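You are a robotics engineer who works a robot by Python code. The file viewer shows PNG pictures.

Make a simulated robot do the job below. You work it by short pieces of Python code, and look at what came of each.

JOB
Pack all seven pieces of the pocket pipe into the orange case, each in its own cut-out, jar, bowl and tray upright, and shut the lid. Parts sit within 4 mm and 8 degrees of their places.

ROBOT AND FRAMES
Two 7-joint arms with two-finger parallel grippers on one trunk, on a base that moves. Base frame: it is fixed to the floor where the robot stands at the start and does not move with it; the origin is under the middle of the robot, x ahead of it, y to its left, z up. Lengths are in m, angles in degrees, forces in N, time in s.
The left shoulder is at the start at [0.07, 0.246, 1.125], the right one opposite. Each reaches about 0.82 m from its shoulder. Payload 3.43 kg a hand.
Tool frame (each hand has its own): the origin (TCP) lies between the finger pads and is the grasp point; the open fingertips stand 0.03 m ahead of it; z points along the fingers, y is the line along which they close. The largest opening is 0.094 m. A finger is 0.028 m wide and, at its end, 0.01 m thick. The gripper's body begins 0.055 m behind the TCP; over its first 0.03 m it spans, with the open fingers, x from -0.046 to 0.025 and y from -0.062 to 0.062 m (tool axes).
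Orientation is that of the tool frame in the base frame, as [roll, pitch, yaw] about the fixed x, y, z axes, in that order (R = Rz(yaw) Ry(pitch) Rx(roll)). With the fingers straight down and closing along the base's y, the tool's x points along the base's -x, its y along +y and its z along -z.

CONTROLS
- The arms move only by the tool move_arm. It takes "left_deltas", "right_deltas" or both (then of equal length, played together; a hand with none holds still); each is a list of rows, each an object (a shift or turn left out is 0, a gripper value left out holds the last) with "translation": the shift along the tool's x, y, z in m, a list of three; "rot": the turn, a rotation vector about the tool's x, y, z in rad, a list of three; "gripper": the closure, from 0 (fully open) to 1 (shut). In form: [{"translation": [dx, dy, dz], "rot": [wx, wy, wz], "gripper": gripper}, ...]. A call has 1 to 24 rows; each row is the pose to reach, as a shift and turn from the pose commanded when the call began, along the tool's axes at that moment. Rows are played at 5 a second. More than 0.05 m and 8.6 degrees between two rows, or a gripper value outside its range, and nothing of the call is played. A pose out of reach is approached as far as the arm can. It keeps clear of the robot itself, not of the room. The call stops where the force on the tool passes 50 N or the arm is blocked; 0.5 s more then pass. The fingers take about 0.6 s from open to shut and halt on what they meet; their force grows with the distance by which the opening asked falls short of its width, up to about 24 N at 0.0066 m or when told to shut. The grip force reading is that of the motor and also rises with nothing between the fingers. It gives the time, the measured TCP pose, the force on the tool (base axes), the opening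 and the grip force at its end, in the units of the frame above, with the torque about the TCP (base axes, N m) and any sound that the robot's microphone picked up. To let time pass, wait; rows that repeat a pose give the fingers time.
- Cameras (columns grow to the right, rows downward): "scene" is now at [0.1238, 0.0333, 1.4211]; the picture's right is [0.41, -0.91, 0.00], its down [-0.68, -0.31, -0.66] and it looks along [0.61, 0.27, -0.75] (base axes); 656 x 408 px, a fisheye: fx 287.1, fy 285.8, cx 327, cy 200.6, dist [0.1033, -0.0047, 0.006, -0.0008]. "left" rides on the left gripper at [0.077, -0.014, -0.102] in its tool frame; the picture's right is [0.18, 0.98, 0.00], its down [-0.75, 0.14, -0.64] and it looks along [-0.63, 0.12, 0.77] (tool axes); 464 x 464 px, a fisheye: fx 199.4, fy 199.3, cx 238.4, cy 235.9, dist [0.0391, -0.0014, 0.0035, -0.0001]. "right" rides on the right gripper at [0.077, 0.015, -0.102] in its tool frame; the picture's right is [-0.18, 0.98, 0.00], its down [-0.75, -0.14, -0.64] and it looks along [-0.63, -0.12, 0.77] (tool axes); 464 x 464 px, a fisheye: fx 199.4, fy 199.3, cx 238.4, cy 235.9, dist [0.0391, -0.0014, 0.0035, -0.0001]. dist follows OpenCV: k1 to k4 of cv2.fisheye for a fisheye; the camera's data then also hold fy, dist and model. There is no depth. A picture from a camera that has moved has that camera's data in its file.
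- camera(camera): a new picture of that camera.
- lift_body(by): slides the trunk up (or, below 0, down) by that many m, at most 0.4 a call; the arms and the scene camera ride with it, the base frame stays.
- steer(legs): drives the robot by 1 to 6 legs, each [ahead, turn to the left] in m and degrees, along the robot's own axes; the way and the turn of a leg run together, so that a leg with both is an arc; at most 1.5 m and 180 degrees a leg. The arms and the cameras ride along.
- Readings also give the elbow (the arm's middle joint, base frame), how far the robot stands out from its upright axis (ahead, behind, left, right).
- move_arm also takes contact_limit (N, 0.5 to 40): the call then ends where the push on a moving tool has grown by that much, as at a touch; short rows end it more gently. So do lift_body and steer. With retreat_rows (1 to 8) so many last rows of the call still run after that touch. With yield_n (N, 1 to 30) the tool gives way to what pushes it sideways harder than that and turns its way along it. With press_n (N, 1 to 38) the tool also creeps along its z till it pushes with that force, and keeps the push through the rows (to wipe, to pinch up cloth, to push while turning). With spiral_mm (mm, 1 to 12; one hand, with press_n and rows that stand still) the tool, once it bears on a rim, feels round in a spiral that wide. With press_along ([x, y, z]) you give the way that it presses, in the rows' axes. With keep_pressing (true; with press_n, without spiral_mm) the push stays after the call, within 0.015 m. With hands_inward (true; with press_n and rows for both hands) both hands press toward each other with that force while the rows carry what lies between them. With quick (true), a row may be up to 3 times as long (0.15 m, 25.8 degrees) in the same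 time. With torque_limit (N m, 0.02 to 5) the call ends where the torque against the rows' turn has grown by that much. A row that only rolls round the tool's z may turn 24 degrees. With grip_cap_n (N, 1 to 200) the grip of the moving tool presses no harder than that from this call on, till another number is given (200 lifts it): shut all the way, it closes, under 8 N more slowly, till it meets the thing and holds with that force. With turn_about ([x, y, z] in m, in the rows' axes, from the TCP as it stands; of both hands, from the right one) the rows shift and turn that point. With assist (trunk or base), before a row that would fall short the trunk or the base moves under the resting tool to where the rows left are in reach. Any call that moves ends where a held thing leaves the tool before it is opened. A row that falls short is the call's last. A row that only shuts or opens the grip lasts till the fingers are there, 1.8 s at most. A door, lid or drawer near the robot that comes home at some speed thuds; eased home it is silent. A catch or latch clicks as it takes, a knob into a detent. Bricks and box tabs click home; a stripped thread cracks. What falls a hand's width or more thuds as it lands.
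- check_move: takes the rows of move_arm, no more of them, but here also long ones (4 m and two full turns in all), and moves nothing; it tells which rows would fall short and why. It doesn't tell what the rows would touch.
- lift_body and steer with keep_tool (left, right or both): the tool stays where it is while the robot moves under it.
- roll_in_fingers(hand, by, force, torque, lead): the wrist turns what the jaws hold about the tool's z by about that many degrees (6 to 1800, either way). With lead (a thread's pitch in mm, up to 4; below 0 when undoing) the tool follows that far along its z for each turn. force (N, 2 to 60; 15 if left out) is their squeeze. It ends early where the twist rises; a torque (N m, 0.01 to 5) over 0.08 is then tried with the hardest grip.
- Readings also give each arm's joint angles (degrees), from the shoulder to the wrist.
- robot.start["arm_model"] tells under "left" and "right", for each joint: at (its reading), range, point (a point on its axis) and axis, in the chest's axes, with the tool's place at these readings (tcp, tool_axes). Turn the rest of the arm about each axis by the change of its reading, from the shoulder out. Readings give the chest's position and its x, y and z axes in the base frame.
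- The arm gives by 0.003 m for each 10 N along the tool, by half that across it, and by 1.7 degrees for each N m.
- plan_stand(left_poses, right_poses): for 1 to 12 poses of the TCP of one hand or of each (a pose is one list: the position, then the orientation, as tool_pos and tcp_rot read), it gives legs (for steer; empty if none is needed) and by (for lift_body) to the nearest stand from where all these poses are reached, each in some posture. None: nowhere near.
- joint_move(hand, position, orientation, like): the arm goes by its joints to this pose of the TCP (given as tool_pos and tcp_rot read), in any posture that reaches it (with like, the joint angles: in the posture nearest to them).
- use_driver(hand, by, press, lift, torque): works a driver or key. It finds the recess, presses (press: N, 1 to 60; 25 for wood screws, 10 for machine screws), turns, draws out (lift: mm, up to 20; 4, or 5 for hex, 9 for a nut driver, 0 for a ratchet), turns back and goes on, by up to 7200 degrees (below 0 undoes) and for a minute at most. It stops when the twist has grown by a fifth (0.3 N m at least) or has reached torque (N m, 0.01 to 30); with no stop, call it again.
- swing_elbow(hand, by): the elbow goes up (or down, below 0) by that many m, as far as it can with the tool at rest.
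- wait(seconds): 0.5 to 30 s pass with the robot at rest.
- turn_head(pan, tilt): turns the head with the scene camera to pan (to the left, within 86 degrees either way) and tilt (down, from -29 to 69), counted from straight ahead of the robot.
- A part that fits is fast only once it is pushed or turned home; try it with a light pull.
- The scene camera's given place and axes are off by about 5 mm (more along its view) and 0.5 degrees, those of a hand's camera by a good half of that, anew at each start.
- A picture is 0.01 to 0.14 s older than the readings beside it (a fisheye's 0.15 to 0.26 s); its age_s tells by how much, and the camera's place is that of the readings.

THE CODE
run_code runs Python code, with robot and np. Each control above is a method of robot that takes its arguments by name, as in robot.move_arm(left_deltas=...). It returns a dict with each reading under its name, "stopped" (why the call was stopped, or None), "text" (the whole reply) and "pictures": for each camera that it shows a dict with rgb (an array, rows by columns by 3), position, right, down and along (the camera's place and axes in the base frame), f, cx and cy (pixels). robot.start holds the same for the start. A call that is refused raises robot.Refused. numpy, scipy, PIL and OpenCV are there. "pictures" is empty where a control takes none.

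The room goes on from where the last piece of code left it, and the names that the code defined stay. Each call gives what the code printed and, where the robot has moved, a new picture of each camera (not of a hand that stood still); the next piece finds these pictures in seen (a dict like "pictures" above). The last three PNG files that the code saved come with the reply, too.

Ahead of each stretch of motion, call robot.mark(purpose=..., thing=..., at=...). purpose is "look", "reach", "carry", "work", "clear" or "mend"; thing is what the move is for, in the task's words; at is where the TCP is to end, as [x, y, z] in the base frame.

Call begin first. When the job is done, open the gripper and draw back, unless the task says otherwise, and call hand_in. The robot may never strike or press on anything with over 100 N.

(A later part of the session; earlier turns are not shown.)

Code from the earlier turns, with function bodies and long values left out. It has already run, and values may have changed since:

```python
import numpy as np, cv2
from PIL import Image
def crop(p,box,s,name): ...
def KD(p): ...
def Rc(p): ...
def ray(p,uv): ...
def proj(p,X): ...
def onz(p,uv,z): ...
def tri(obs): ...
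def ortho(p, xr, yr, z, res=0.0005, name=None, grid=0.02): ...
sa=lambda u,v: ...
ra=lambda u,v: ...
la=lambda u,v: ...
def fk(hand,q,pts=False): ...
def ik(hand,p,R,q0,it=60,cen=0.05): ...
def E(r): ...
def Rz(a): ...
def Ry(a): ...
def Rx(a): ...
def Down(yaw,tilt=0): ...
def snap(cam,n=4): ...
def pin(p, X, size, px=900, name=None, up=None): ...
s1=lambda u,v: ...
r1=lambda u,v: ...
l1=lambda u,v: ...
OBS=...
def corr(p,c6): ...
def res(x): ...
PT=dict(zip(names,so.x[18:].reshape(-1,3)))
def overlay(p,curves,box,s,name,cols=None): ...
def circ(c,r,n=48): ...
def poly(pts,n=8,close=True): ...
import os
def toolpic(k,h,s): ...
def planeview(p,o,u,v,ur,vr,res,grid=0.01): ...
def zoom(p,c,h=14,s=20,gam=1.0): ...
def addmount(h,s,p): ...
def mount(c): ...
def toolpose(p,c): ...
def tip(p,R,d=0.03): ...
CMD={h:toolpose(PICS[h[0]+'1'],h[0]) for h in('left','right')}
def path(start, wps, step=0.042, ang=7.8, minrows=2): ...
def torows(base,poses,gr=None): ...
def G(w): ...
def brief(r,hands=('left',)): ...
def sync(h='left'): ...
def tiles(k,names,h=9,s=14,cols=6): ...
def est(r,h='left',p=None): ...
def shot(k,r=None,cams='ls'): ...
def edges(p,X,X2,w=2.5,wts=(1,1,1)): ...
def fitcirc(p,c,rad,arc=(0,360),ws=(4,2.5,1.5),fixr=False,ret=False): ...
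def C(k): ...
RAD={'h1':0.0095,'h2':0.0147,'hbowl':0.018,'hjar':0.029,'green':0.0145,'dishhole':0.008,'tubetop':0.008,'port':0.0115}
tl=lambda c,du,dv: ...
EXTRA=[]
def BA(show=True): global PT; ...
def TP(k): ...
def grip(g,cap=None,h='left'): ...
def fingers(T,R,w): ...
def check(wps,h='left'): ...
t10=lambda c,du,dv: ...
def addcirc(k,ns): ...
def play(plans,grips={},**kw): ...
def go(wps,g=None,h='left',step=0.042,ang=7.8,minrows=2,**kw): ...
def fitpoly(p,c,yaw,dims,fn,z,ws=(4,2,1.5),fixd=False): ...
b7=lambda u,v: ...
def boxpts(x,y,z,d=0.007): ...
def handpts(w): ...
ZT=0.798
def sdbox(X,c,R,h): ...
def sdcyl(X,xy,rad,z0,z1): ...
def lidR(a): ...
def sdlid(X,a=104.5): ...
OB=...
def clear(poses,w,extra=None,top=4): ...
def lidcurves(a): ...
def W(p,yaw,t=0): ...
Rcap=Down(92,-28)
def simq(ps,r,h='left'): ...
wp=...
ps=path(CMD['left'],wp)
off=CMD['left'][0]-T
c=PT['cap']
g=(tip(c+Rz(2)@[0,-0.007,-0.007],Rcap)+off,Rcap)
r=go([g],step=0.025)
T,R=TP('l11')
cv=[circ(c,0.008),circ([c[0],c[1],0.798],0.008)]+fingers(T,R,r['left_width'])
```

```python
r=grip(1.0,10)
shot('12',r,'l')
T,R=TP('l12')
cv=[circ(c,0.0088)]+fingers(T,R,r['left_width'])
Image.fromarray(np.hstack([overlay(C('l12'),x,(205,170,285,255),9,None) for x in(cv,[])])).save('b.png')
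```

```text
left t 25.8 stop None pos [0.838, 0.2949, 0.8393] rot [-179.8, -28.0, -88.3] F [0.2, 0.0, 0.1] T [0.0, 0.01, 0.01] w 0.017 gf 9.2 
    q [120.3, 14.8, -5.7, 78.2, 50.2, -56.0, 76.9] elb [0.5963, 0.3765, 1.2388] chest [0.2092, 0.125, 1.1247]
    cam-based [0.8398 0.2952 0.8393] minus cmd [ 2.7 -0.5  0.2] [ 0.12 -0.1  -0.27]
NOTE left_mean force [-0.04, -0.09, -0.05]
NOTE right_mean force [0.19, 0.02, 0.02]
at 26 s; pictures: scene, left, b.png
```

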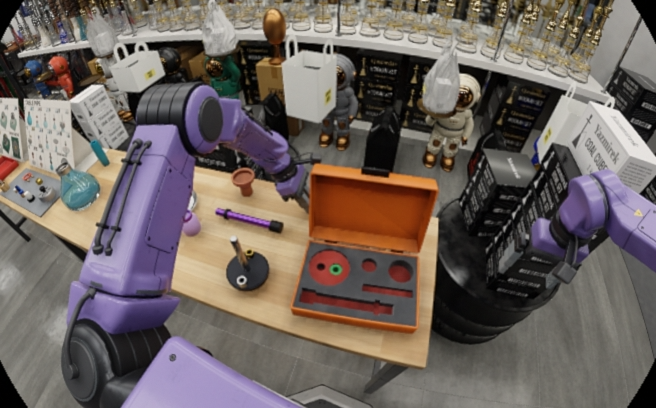

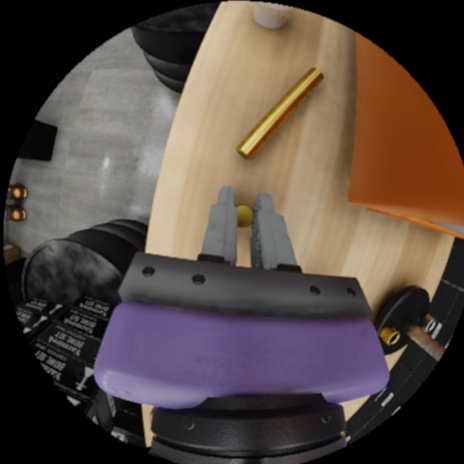

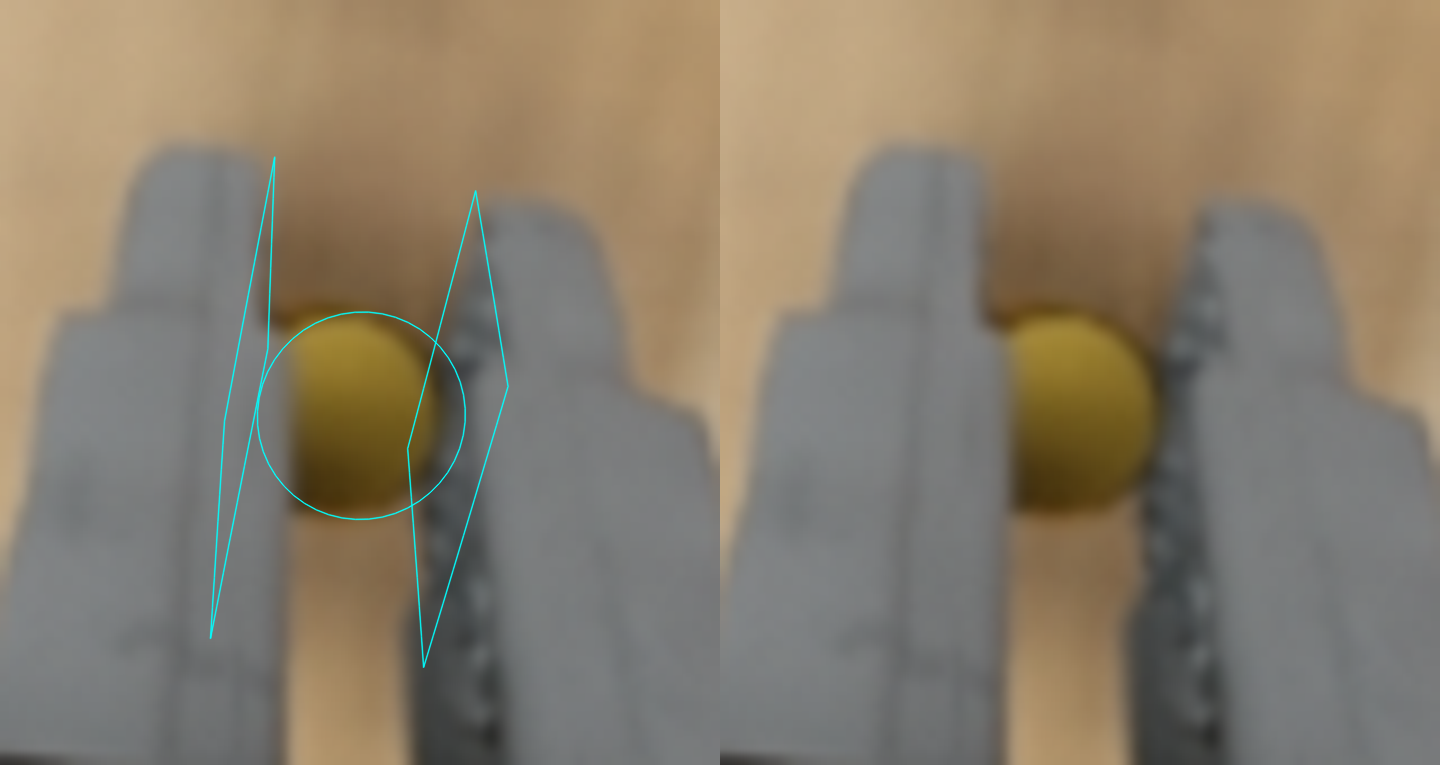

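```python
cw=onz(C('l12'),(242.4,215.4),0.820); cap_t=R.T@(cw-T); print(cw,cap_t)
h1=PT['h1']; Rp=Down(95,-28)
hovp=np.array([h1[0],h1[1],0.831+0.022+0.014])-Rp@cap_t
wp=[W([0.835,0.298,0.85],92,-28),W([0.795,0.33,0.895],92,-28),W([0.705,0.31,0.91],94,-28),(hovp+[0.003,0.012,0.028],Rp),(hovp,Rp)]
print(clear(path(CMD['left'],wp),0.017,top=5))
robot.mark(purpose='carry',thing='brass cap',at=(hovp-[0,0,0.021]).tolist())
assert clear(path(CMD['left'],wp),0.017)[0][1]>=12
r=go(wp)
shot('13',r,'ls')
T,R=TP('l13')
cv=[circ(PT[n],RAD[n]) for n in('h1','h2','hbowl','hjar')]+[circ(T+R@cap_t,0.0085)]
overlay(C('l13'),cv,(130,50,360,270),5,'b.png');
```

```text
[0.8397 0.2895 0.82  ] [-0.0041  0.0003  0.0197]
[('finger-case', 16, 10), ('cam-lid', 16, 0), ('body-post', 18, 6), ('body-lid', 37, 10), ('finger-lid', 39, 6)]
11 rows: every row is in reach
left t 28.4 stop None pos [0.6529, 0.2169, 0.8859] rot [-179.8, -27.9, -84.9] F [0.7, 0.5, -0.7] T [0.01, 0.05, -0.01] w 0.017 gf 9.0 
    q [148.7, 13.3, 1.0, 128.0, 53.4, -24.9, 61.9] elb [0.5102, 0.3848, 1.3523] chest [0.209, 0.125, 1.1251]
    cam-based [0.6534 0.2202 0.8854] minus cmd [-0.3  1.5 -0.9] [ 0.13 -0.12  0.12]
at 28 s; pictures: scene, left, b.png
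```

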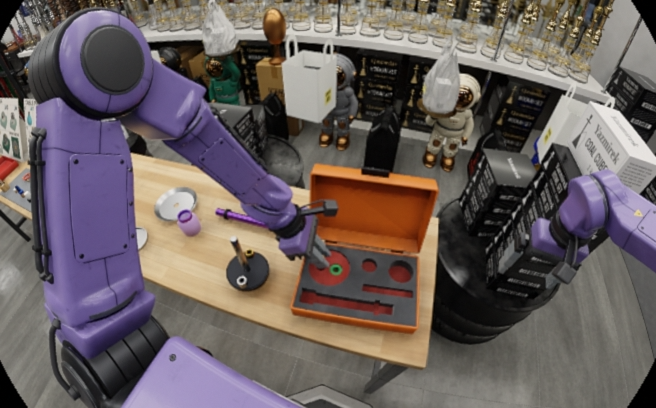

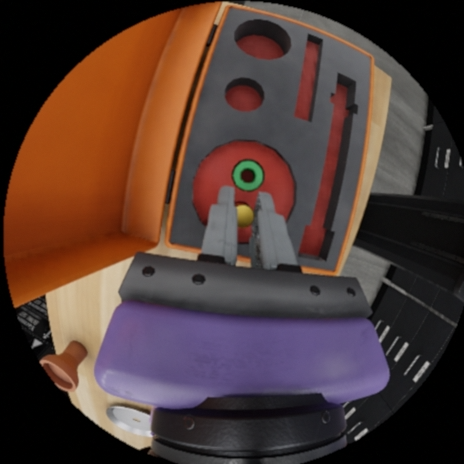

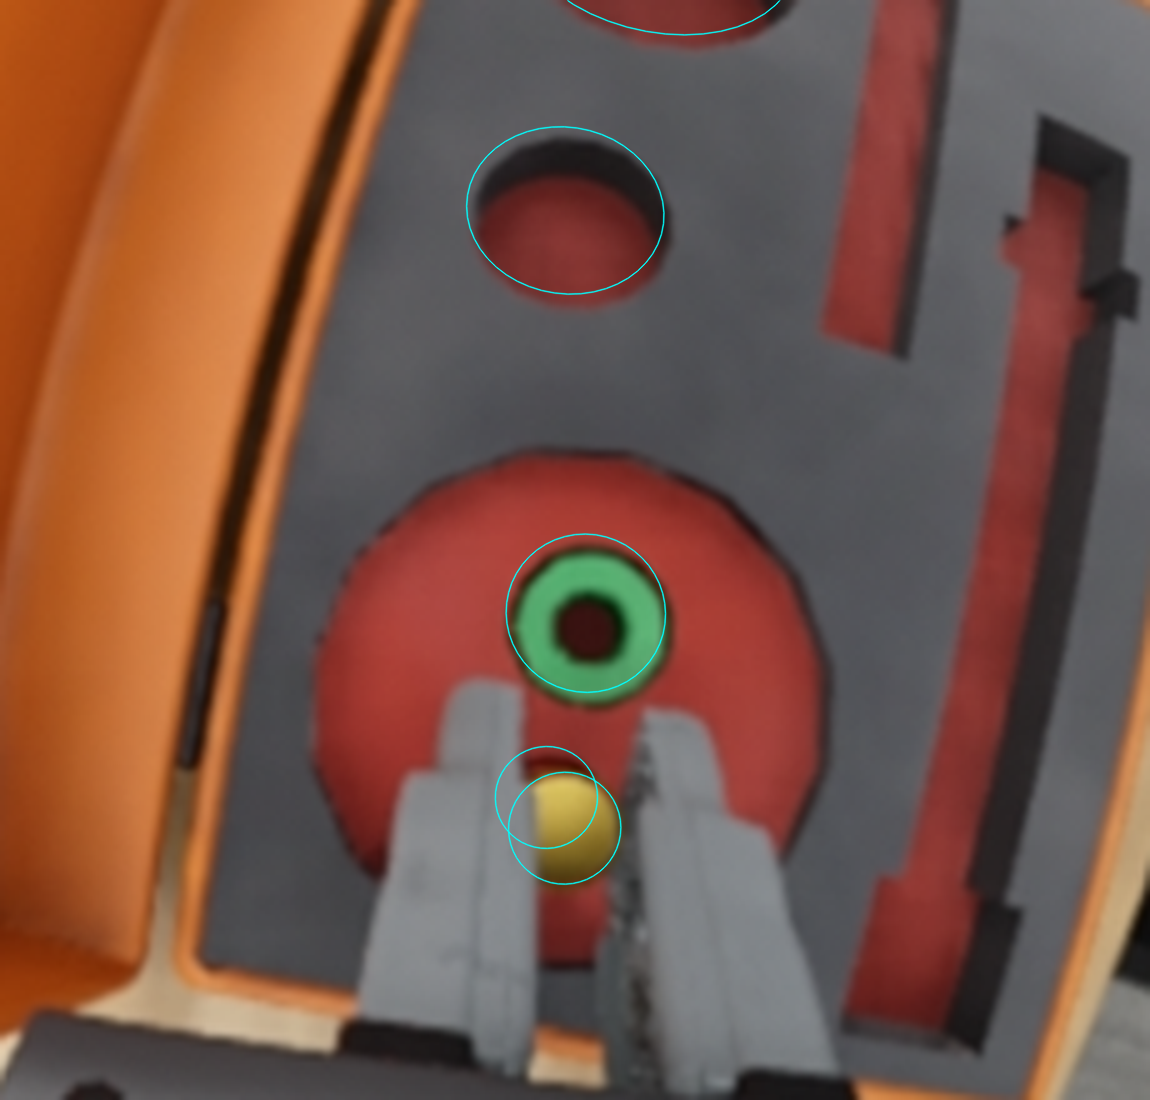

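```python
for n in('hbowl','hjar'):
    c,rad,m=fitcirc(C('l13'),PT[n]+[-0.001,0.0025,0],RAD[n]); print(n,c,rad,m); OBS[n]['l13']=proj(C('l13'),c)
OBS['h2']['l13']=(130+591.5/5-.5,50+628.5/5-.5)
BA(False)
for n in('h1','h2','hbowl','hjar','cap'): print(n,PT[n])
T12,R12=TP('l12'); cap_t=R12.T@(onz(C('l12'),(242.4,215.4),0.820)-T12)
T,R=TP('l13'); print('tool',T,'cap',T+R@cap_t,'err',T+R@cap_t-PT['h1'])
cv=[circ(PT[n],RAD[n]) for n in('h1','h2','hbowl','hjar')]+[circ(T+R@cap_t,0.0085)]
Image.fromarray(np.hstack([overlay(C('l13'),x,(210,150,280,240),10,None) for x in(cv,[])])).save('b.png')
cv=[circ(T+R@cap_t,0.0085),circ(T+R@cap_t-[0,0,0.022],0.0085),circ(PT['h1'],0.0095)]
Image.fromarray(np.hstack([overlay(C('s13'),x,(300,240,350,290),14,None) for x in(cv,[])])).save('a.png')
```

```text
hbowl [0.6765 0.1071 0.8385] 0.018000266532615636 0.09962187379319551
hjar [0.6754 0.0334 0.8385] 0.02897875941464133 0.10293865384315257
s [ 6.8924 -0.8828  1.3298] [ 0.3414 -0.1002 -0.1961]
r [ 0.5053 -2.6053  1.5159] [ 0.0107 -0.0591  0.295 ]
l [-2.7335 -0.2205 -4.4762] [-0.2135 -0.3092  0.1961]
finger [0.0136 0.0479 0.0298] [ 0.   0.2  0.2 -0.4  0.4  0.5 -0.2  0.1 -0.6 -0.2  0.5 -0.2  0.   0.1  0.2  0.3  0.1 -0.  -0.4 -0.2 -0.4 -0.1] rms 0.5843536723996813
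h1 [0.6529 0.2129 0.8311]
h2 [0.6543 0.1781 0.8312]
hbowl [0.6772 0.1049 0.8392]
hjar [0.6763 0.0309 0.8392]
cap [0.8377 0.2891 0.8191]
tool [0.6539 0.2184 0.8855] cap [0.6541 0.2124 0.866 ] err [ 0.0012 -0.0005  0.035 ]
at 28 s; pictures: b.png, a.png
```

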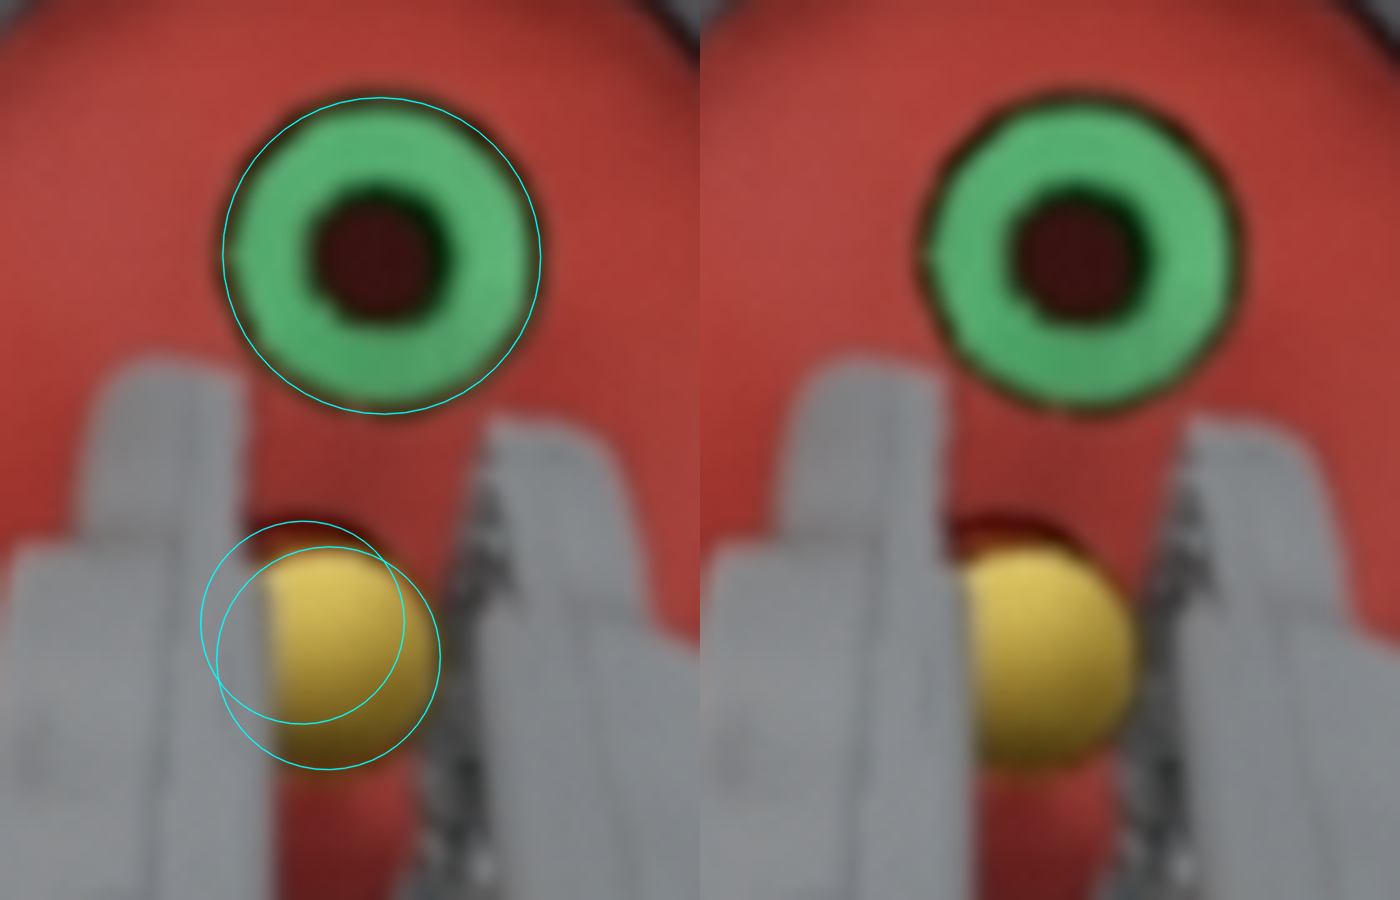

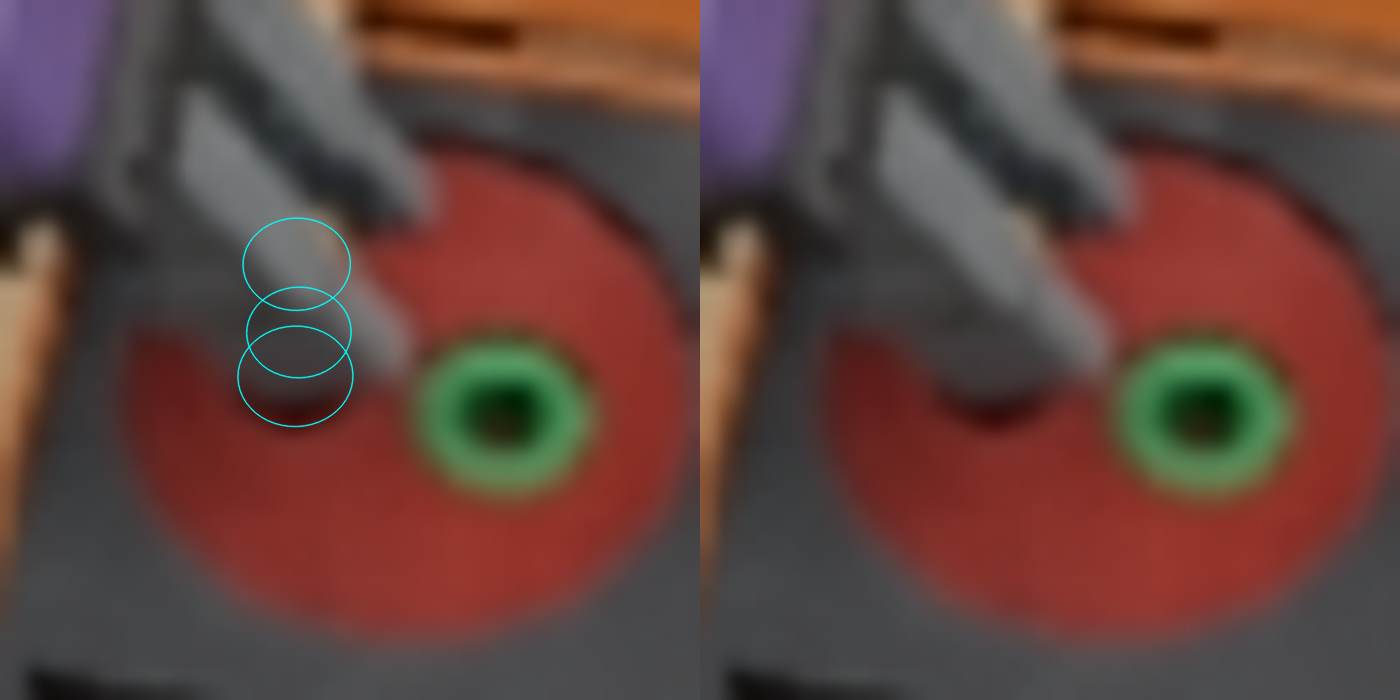

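```python
p0=CMD['left'][0]; d=np.array([-0.0012,0.0003,0])
robot.mark(purpose='carry',thing='brass cap',at=(p0+d-[0,0,0.0205]).tolist())
goal=p0+d-[0,0,0.0205]
r=play({'left':[(p0+d-[0,0,0.007],Rp),(p0+d-[0,0,0.014],Rp),(goal,Rp)]},contact_limit=4)
shot('14',r,'ls')
print(goal,est(r)[2])
Image.fromarray(np.hstack([overlay(C(k),[],(210,150,280,240),10,None) for k in('l13','l14')])).save('b.png')
```

```text
left t 29.6 stop None pos [0.6536, 0.2193, 0.8656] rot [-179.9, -27.9, -84.9] F [-1.2, -0.6, 0.6] T [0.01, 0.0, -0.07] w 0.017 gf 9.0 
    q [144.6, 15.8, 2.1, 127.0, 53.1, -21.2, 58.1] elb [0.5249, 0.3892, 1.3352] chest [0.2092, 0.1251, 1.1251]
    cam-based [0.6535 0.2204 0.8652] minus cmd [ 1.   1.4 -0.6] [ 0.13 -0.12  0.16]
[0.6525 0.219  0.8658] (array([0.6535, 0.2204, 0.8652]), array([0.6536, 0.2193, 0.8656]), array([0.6529, 0.2188, 0.8654]))
at 30 s; pictures: scene, left, b.png
```

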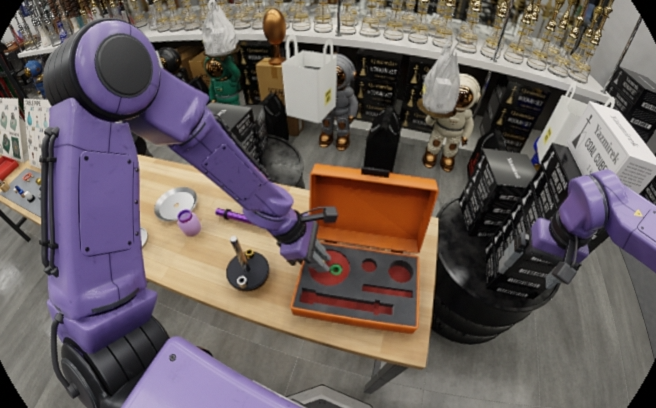

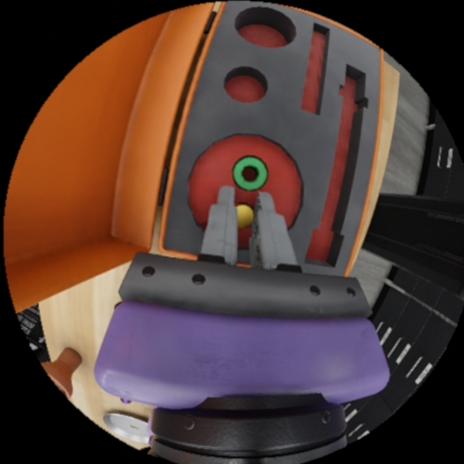

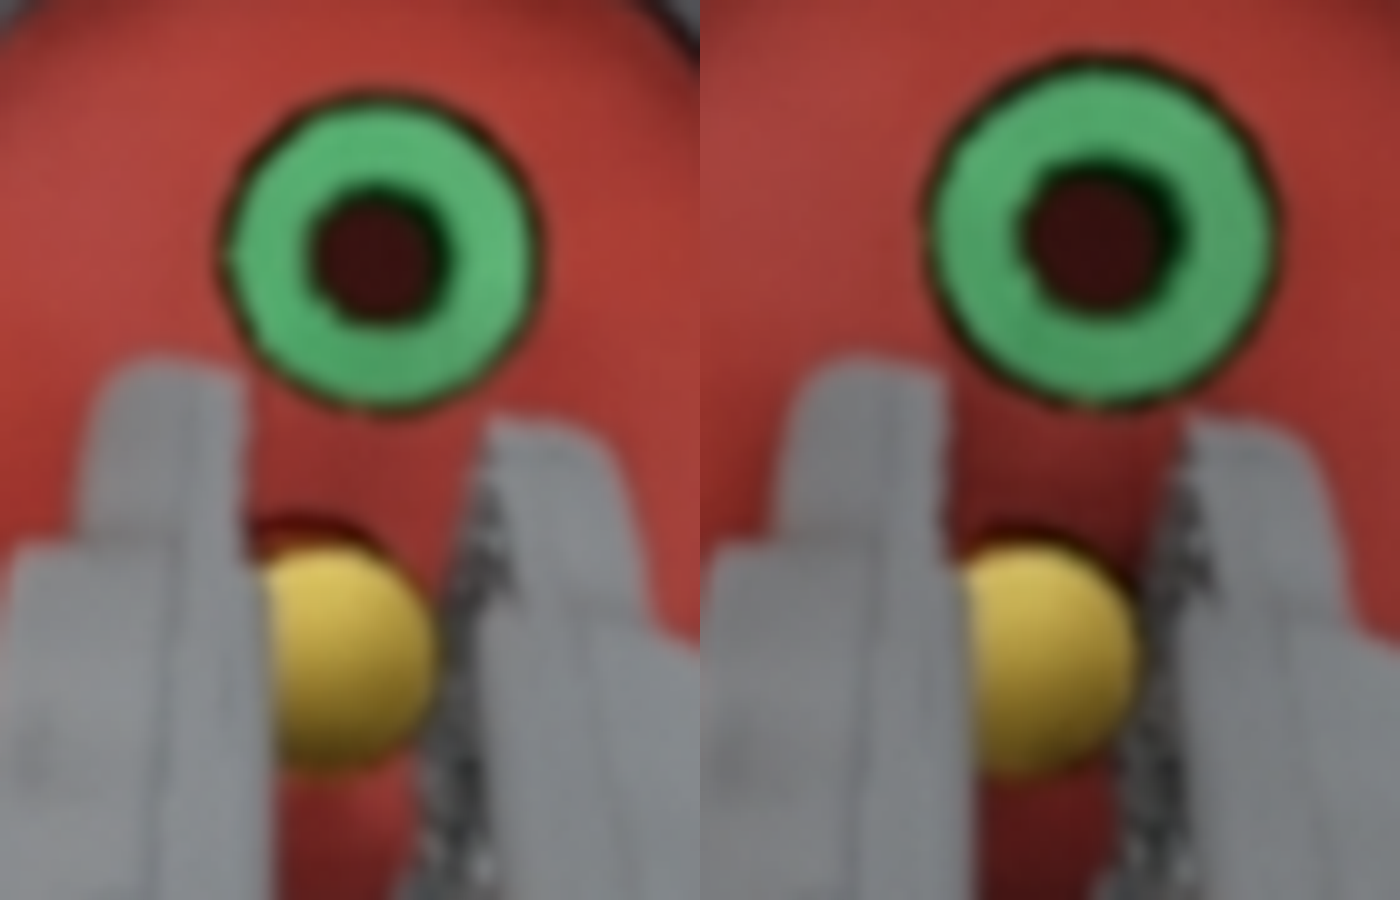

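```python
robot.mark(purpose='clear',thing='brass cap',at=CMD['left'][0].tolist())
r=grip(G(0.030))
shot('15',r,'ls')
Image.fromarray(np.hstack([overlay(C(k),[],(210,150,280,240),10,None) for k in('l14','l15')])).save('b.png')
def cyl(a,b,rad,p):
    a,b=np.array(a,float),np.array(b,float); d=(b-a)/np.linalg.norm(b-a)
    v=p['position']-a; v-=d*(v@d); D=np.linalg.norm(v); v/=D; u=np.cross(d,v); s=rad/D
    t=np.linspace(0,2*np.pi,33)[:,None]; ring=rad*(np.cos(t)*u+np.sin(t)*v)
    return [a+ring,b+ring]+[np.linspace(a,b,12)+rad*(k*np.sqrt(1-s*s)*u+s*v) for k in(-1,1)]
ra_,rb_=np.array([0.8467,0.2403,0.8045]),np.array([0.7958,0.1445,0.8045])
print(np.linalg.norm(ra_-rb_),np.degrees(np.arctan2(*(ra_-rb_)[[1,0]])))
Image.fromarray(np.hstack([overlay(C(k),cyl(ra_,rb_,0.007,C(k)),(225,60,335,170),7,None) for k in('l10','l11')])).save('a.png')
rd=(ra_-rb_)/np.linalg.norm(ra_-rb_); ry=np.degrees(np.arctan2(rd[1],rd[0]))
for t in(-35,-40,-45):
  for s in (0.02,0.025,0.03):
    print(t,s,clear([W(ra_-s*rd+[0,0,0.004],ry,t)],0.03,top=3), clear([W([0.621,0.11-s,0.85],92.15,t)],0.025,top=3))
```

```text
left t 30.2 stop None pos [0.6511, 0.2191, 0.8653] rot [-179.8, -27.8, -85.0] F [-0.1, 1.3, 0.9] T [0.04, 0.06, -0.03] w 0.0302 gf 0.1 
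    q [144.7, 15.9, 2.2, 127.1, 53.1, -20.9, 57.9] elb [0.5224, 0.3883, 1.3336] chest [0.2089, 0.125, 1.1251]
    cam-based [0.6534 0.22   0.8656] minus cmd [ 0.9  1.  -0.3] [ 0.16 -0.12  0.15]
NOTE left_mean force [-0.28, 0.18, 0.4]
NOTE right_mean force [0.1, 0.08, -0.3]
0.10848248706588548 62.01761046336224
-35 0.02 [('body-lid', 19, 0), ('cam-lid', 19, 0), ('finger-lid', 38, 0)] [('finger-case', 4, 0), ('body-case', 55, 0), ('body-lid', 71, 0)]
-35 0.025 [('body-lid', 15, 0), ('cam-lid', 17, 0), ('finger-lid', 36, 0)] [('finger-case', 4, 0), ('body-case', 55, 0), ('body-lid', 71, 0)]
-35 0.03 [('body-lid', 11, 0), ('cam-lid', 15, 0), ('finger-lid', 33, 0)] [('finger-case', 4, 0), ('body-case', 55, 0), ('body-lid', 71, 0)]
-40 0.02 [('body-lid', 26, 0), ('cam-lid', 27, 0), ('finger-lid', 39, 0)] [('finger-case', 3, 0), ('body-case', 48, 0), ('body-lid', 66, 0)]
-40 0.025 [('body-lid', 22, 0), ('cam-lid', 24, 0), ('finger-lid', 37, 0)] [('finger-case', 3, 0), ('body-case', 48, 0), ('body-lid', 66, 0)]
-40 0.03 [('body-lid', 17, 0), ('cam-lid', 22, 0), ('finger-lid', 34, 0)] [('finger-case', 3, 0), ('body-case', 48, 0), ('body-lid', 66, 0)]
-45 0.02 [('body-lid', 33, 0), ('cam-lid', 34, 0), ('body-table', 38, 0)] [('finger-case', 2, 0), ('body-case', 40, 0), ('body-lid', 61, 0)]
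-45 0.025 [('body-lid', 29, 0), ('cam-lid', 32, 0), ('body-table', 38, 0)] [('finger-case', 2, 0), ('body-case', 40, 0), ('body-lid', 61, 0)]
-45 0.03 [('body-lid', 24, 0), ('cam-lid', 30, 0), ('finger-lid', 36, 0)] [('finger-case', 2, 0), ('body-case', 40, 0), ('body-lid', 61, 0)]
at 30 s; pictures: scene, left, b.png, a.png
```

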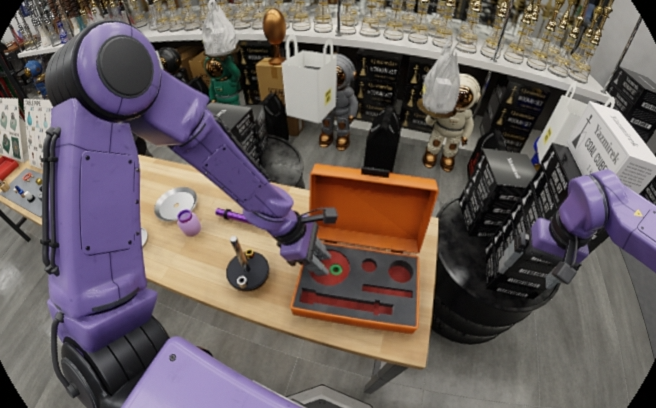

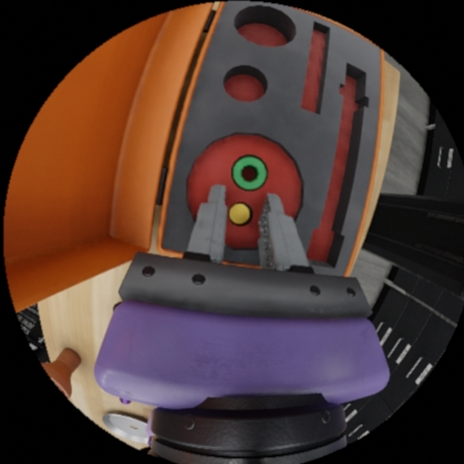

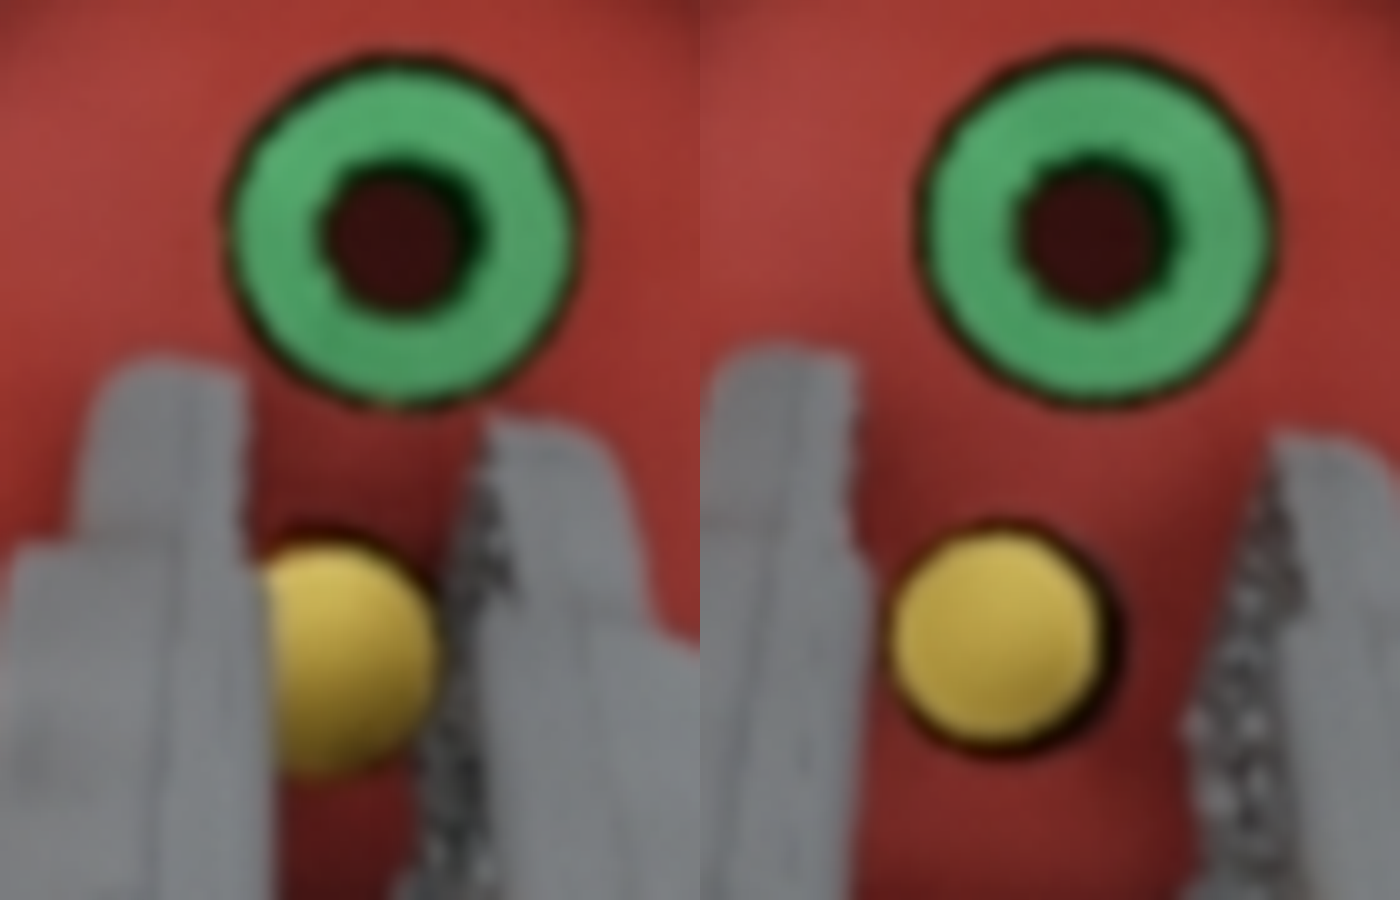

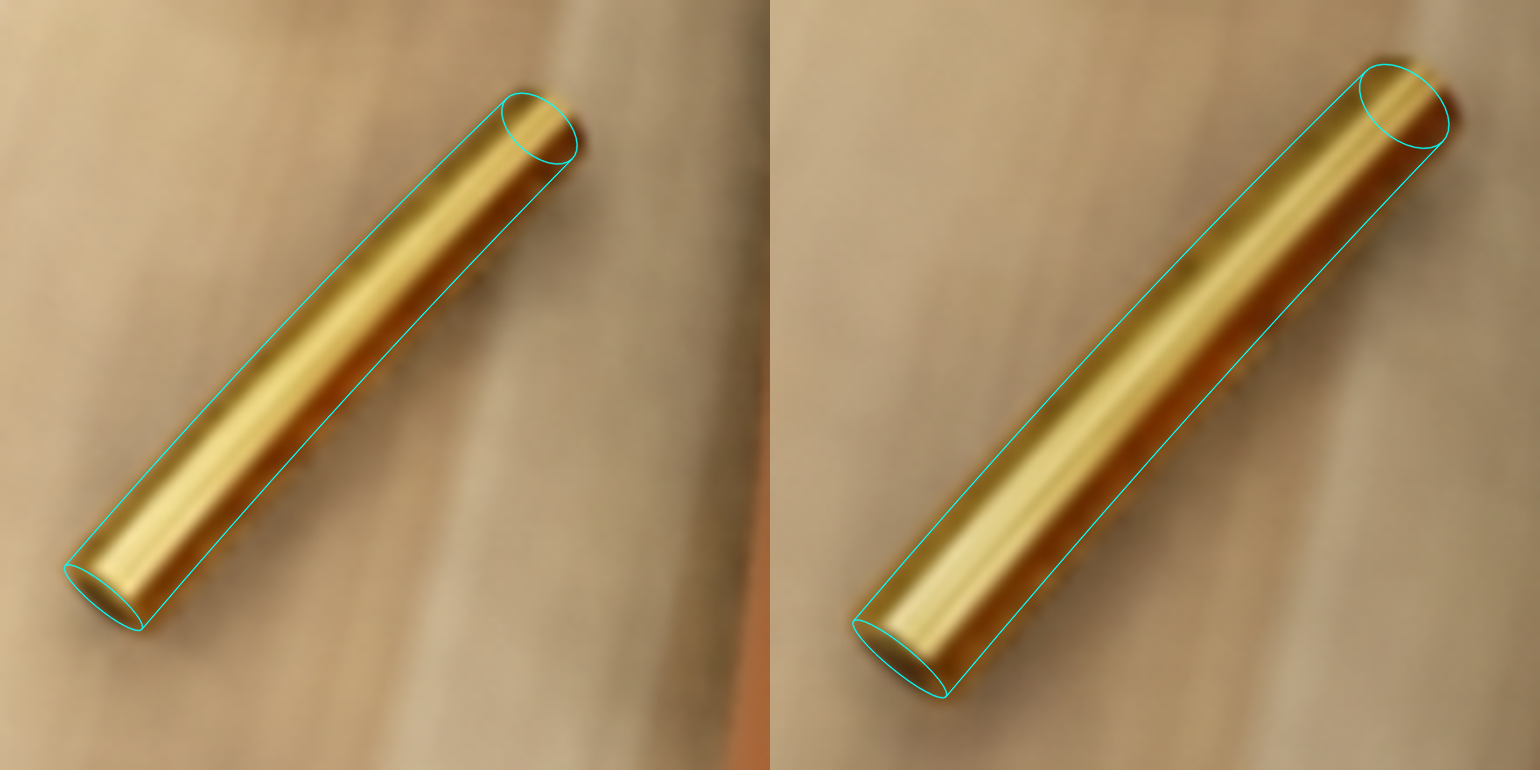

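```python
Rrod=Down(ry,-40)
gp=ra_-0.027*rd; gp[2]=0.800+0.0135*np.sin(np.radians(40))
wp=[W([0.657,0.21,0.875],95,-28),W([0.705,0.30,0.915],92,-29),W([0.80,0.325,0.895],82,-33),W([0.85,0.275,0.86],68,-38),W(gp+0.008*rd+[0,0,0.022],ry,-40)]
cl=clear(path(CMD['left'],wp),0.03,top=6); print(cl)
assert min(c[1] for c in cl if c[0]!='finger-case')>=14
robot.mark(purpose='reach',thing='brass rod',at=tip(gp,Rrod).tolist())
r=go(wp)
shot('16',r,'ls')
T,R=TP('l16')
overlay(C('l16'),cyl(ra_,rb_,0.007,C('l16'))+fingers(T,R,0.03),(180,90,320,250),7,'b.png');
```

```text
[('finger-case', 11, 0), ('cam-lid', 22, 11), ('body-post', 23, 3), ('body-lid', 23, 11), ('finger-lid', 28, 3), ('wrist-post', 53, 0)]
12 rows: every row is in reach
left t 33.2 stop None pos [0.8468, 0.2395, 0.8537] rot [-179.9, -39.7, -118.0] F [-0.1, 0.1, 0.5] T [-0.02, 0.04, 0.02] w 0.0302 gf 0.0 
    q [104.7, 16.2, 8.0, 50.1, 50.1, -90.4, 78.5] elb [0.6154, 0.3719, 1.1641] chest [0.209, 0.125, 1.1248]
    cam-based [0.848  0.2409 0.854 ] minus cmd [1.1 0.3 0.3] [ 0.16 -0.04  0.03]
at 33 s; pictures: scene, left, b.png
```

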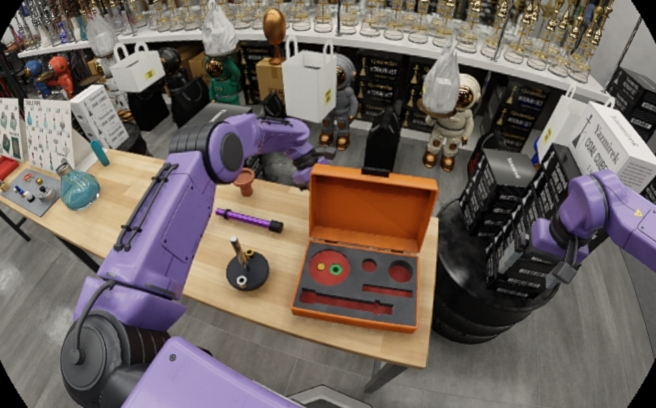

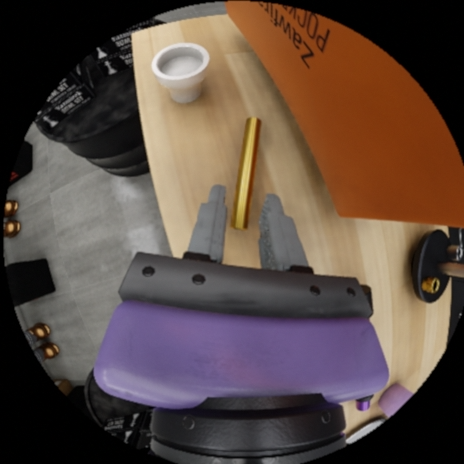

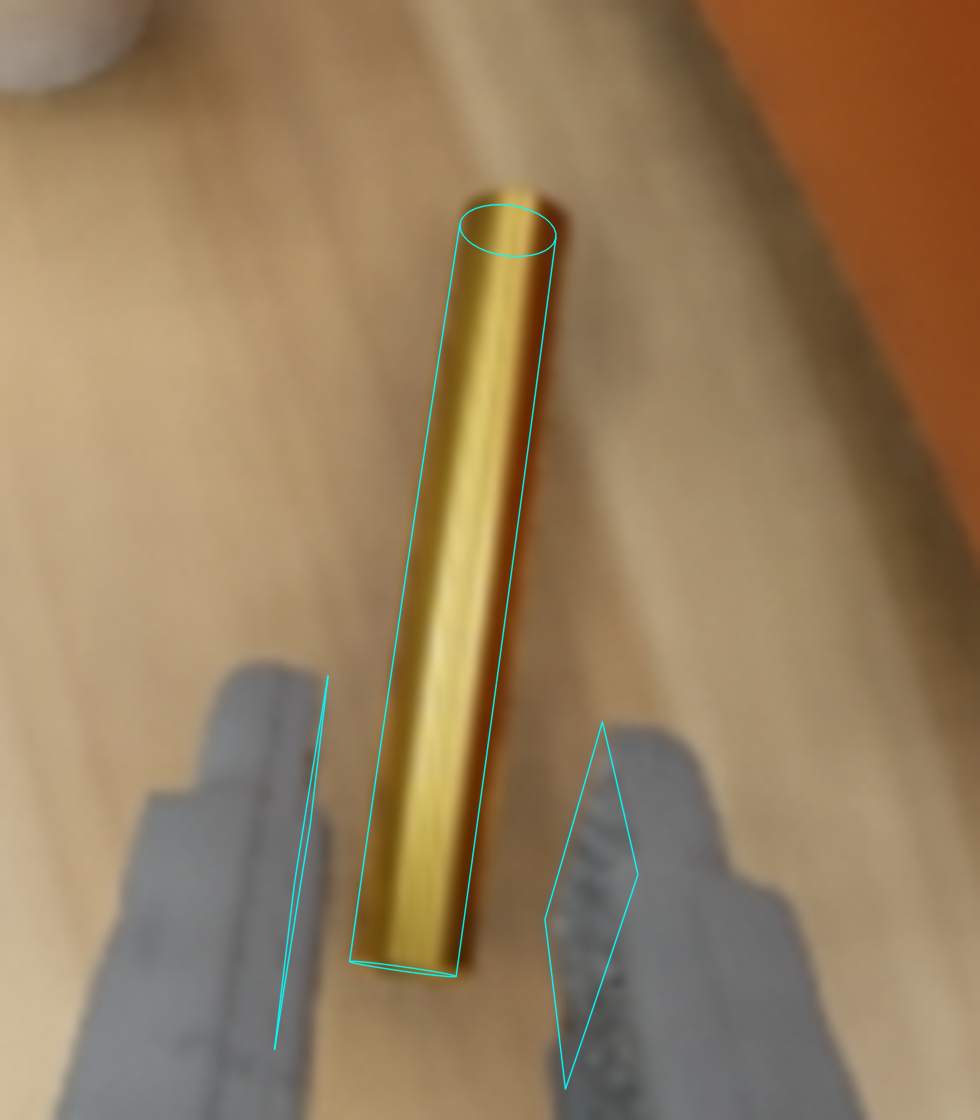

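```python
ims=[overlay(C('l16'),[],(140,30,225,115),6,None),overlay(C('l10'),[],(228,0,313,85),6,None),overlay(C('l11'),[],(228,0,313,85),6,None)]
Image.fromarray(np.hstack(ims)).save('a.png')
ims=[ortho(C(k),(0.77,0.91),(-0.02,0.13),0.799,0.0003,'t.png',0.01) is None or np.array(Image.open('t.png')) for k in ('l16','l10','l11')]
os.remove('t.png'); Image.fromarray(np.hstack(ims)).save('b.png')
b=PT['bowltop']; print(b)
ims=[]
for k in('s3','l1','l2','r2','l13'):
    c=proj(C(k),b-[0,0,0.025]).round().astype(int); h=30 if k=='l13' else 20
    ims.append(overlay(C(k),[circ(b,0.035),circ([b[0],b[1],0.799],0.017)],(c[0]-h,c[1]-h,c[0]+h,c[1]+h),150/h,None))
Image.fromarray(np.hstack(ims)).save('c.png')
```

```text
[0.8637 0.4962 0.8685]
at 33 s; pictures: a.png, b.png, c.png
```

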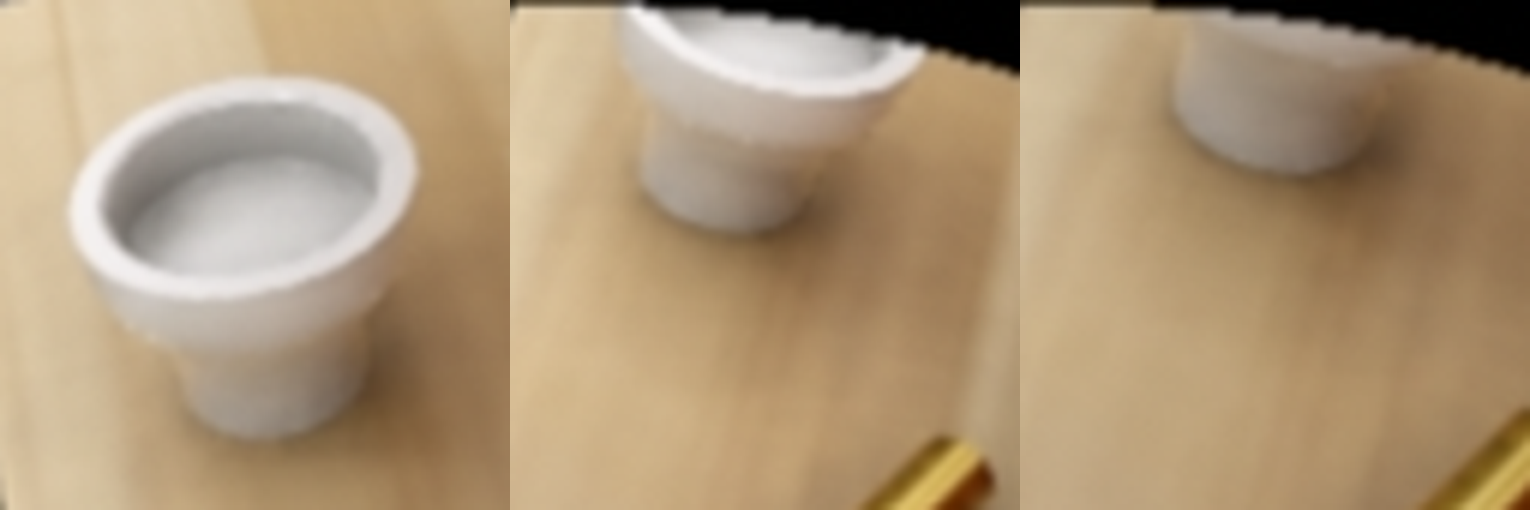

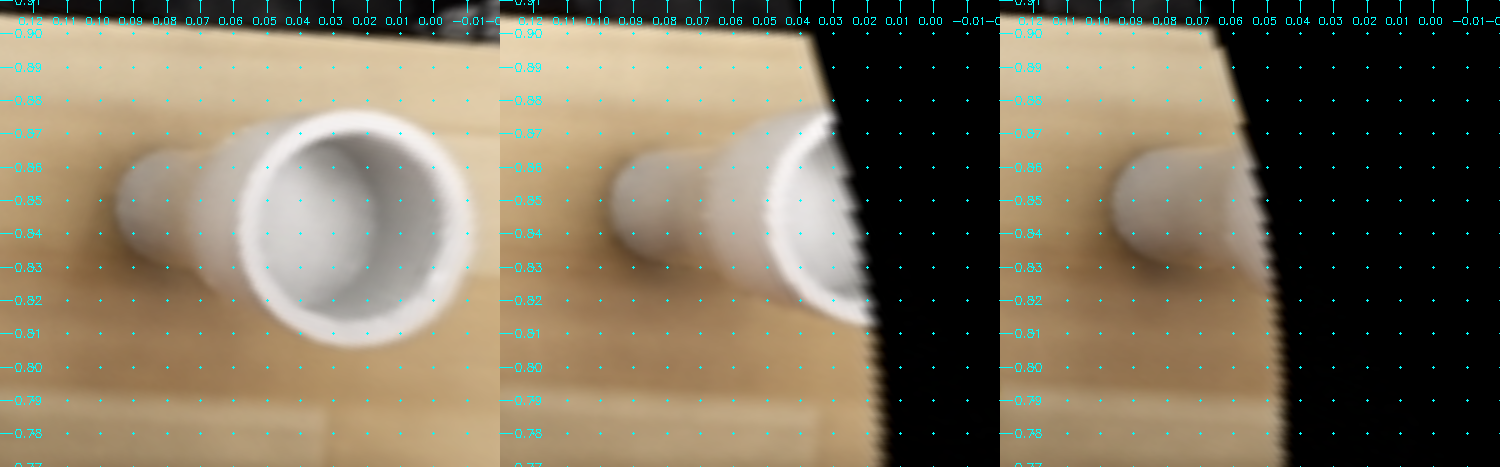

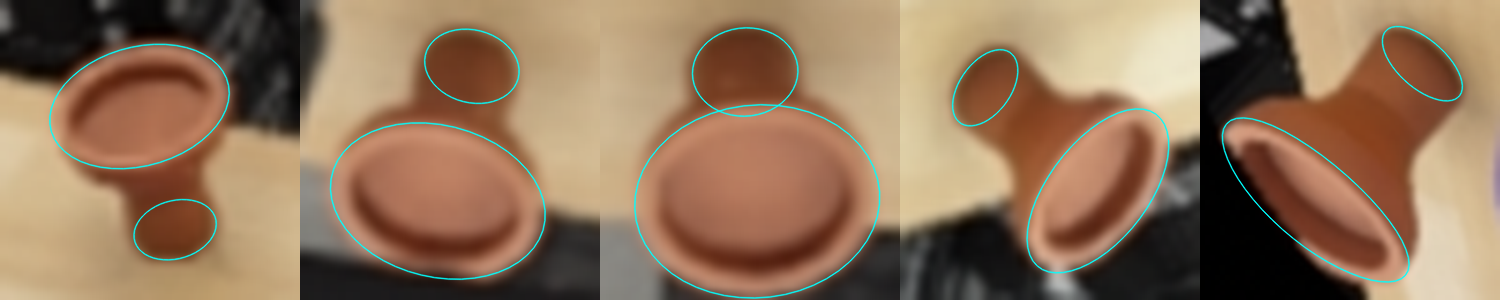

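```python
OB['wbowl']=lambda X:sdcyl(X,[0.848,0.080],0.027,ZT,0.849)
T,R=TP('l16'); off=CMD['left'][0]-T; off[2]=0
goal=tip(gp,Rrod)+off+0.001*Rrod[:,1]
robot.mark(purpose='reach',thing='brass rod',at=goal.tolist())
r=go([(goal,Rrod)],step=0.02,contact_limit=4)
shot('17',r,'l')
print(goal,est(r)[2])
T,R=TP('l17')
overlay(C('l17'),cyl(ra_,rb_,0.007,C('l17'))+fingers(T,R,0.03),(180,90,320,255),7,'b.png');
```

```text
2 rows: every row is in reach
left t 34.5 stop None pos [0.8424, 0.2348, 0.8323] rot [-179.9, -39.7, -118.0] F [0.4, 0.4, 0.3] T [0.05, 0.0, -0.03] w 0.0302 gf 0.0 
    q [102.6, 15.6, 8.3, 50.4, 49.8, -87.6, 76.4] elb [0.6148, 0.3671, 1.157] chest [0.2091, 0.125, 1.1248]
    cam-based [0.842  0.2337 0.8324] minus cmd [1.  0.  0.8] [ 0.13 -0.15  0.08]
[0.8411 0.2337 0.8317] (array([0.842 , 0.2337, 0.8324]), array([0.8424, 0.2348, 0.8323]), array([0.8418, 0.2338, 0.8324]))
at 35 s; pictures: scene, left, b.png
```

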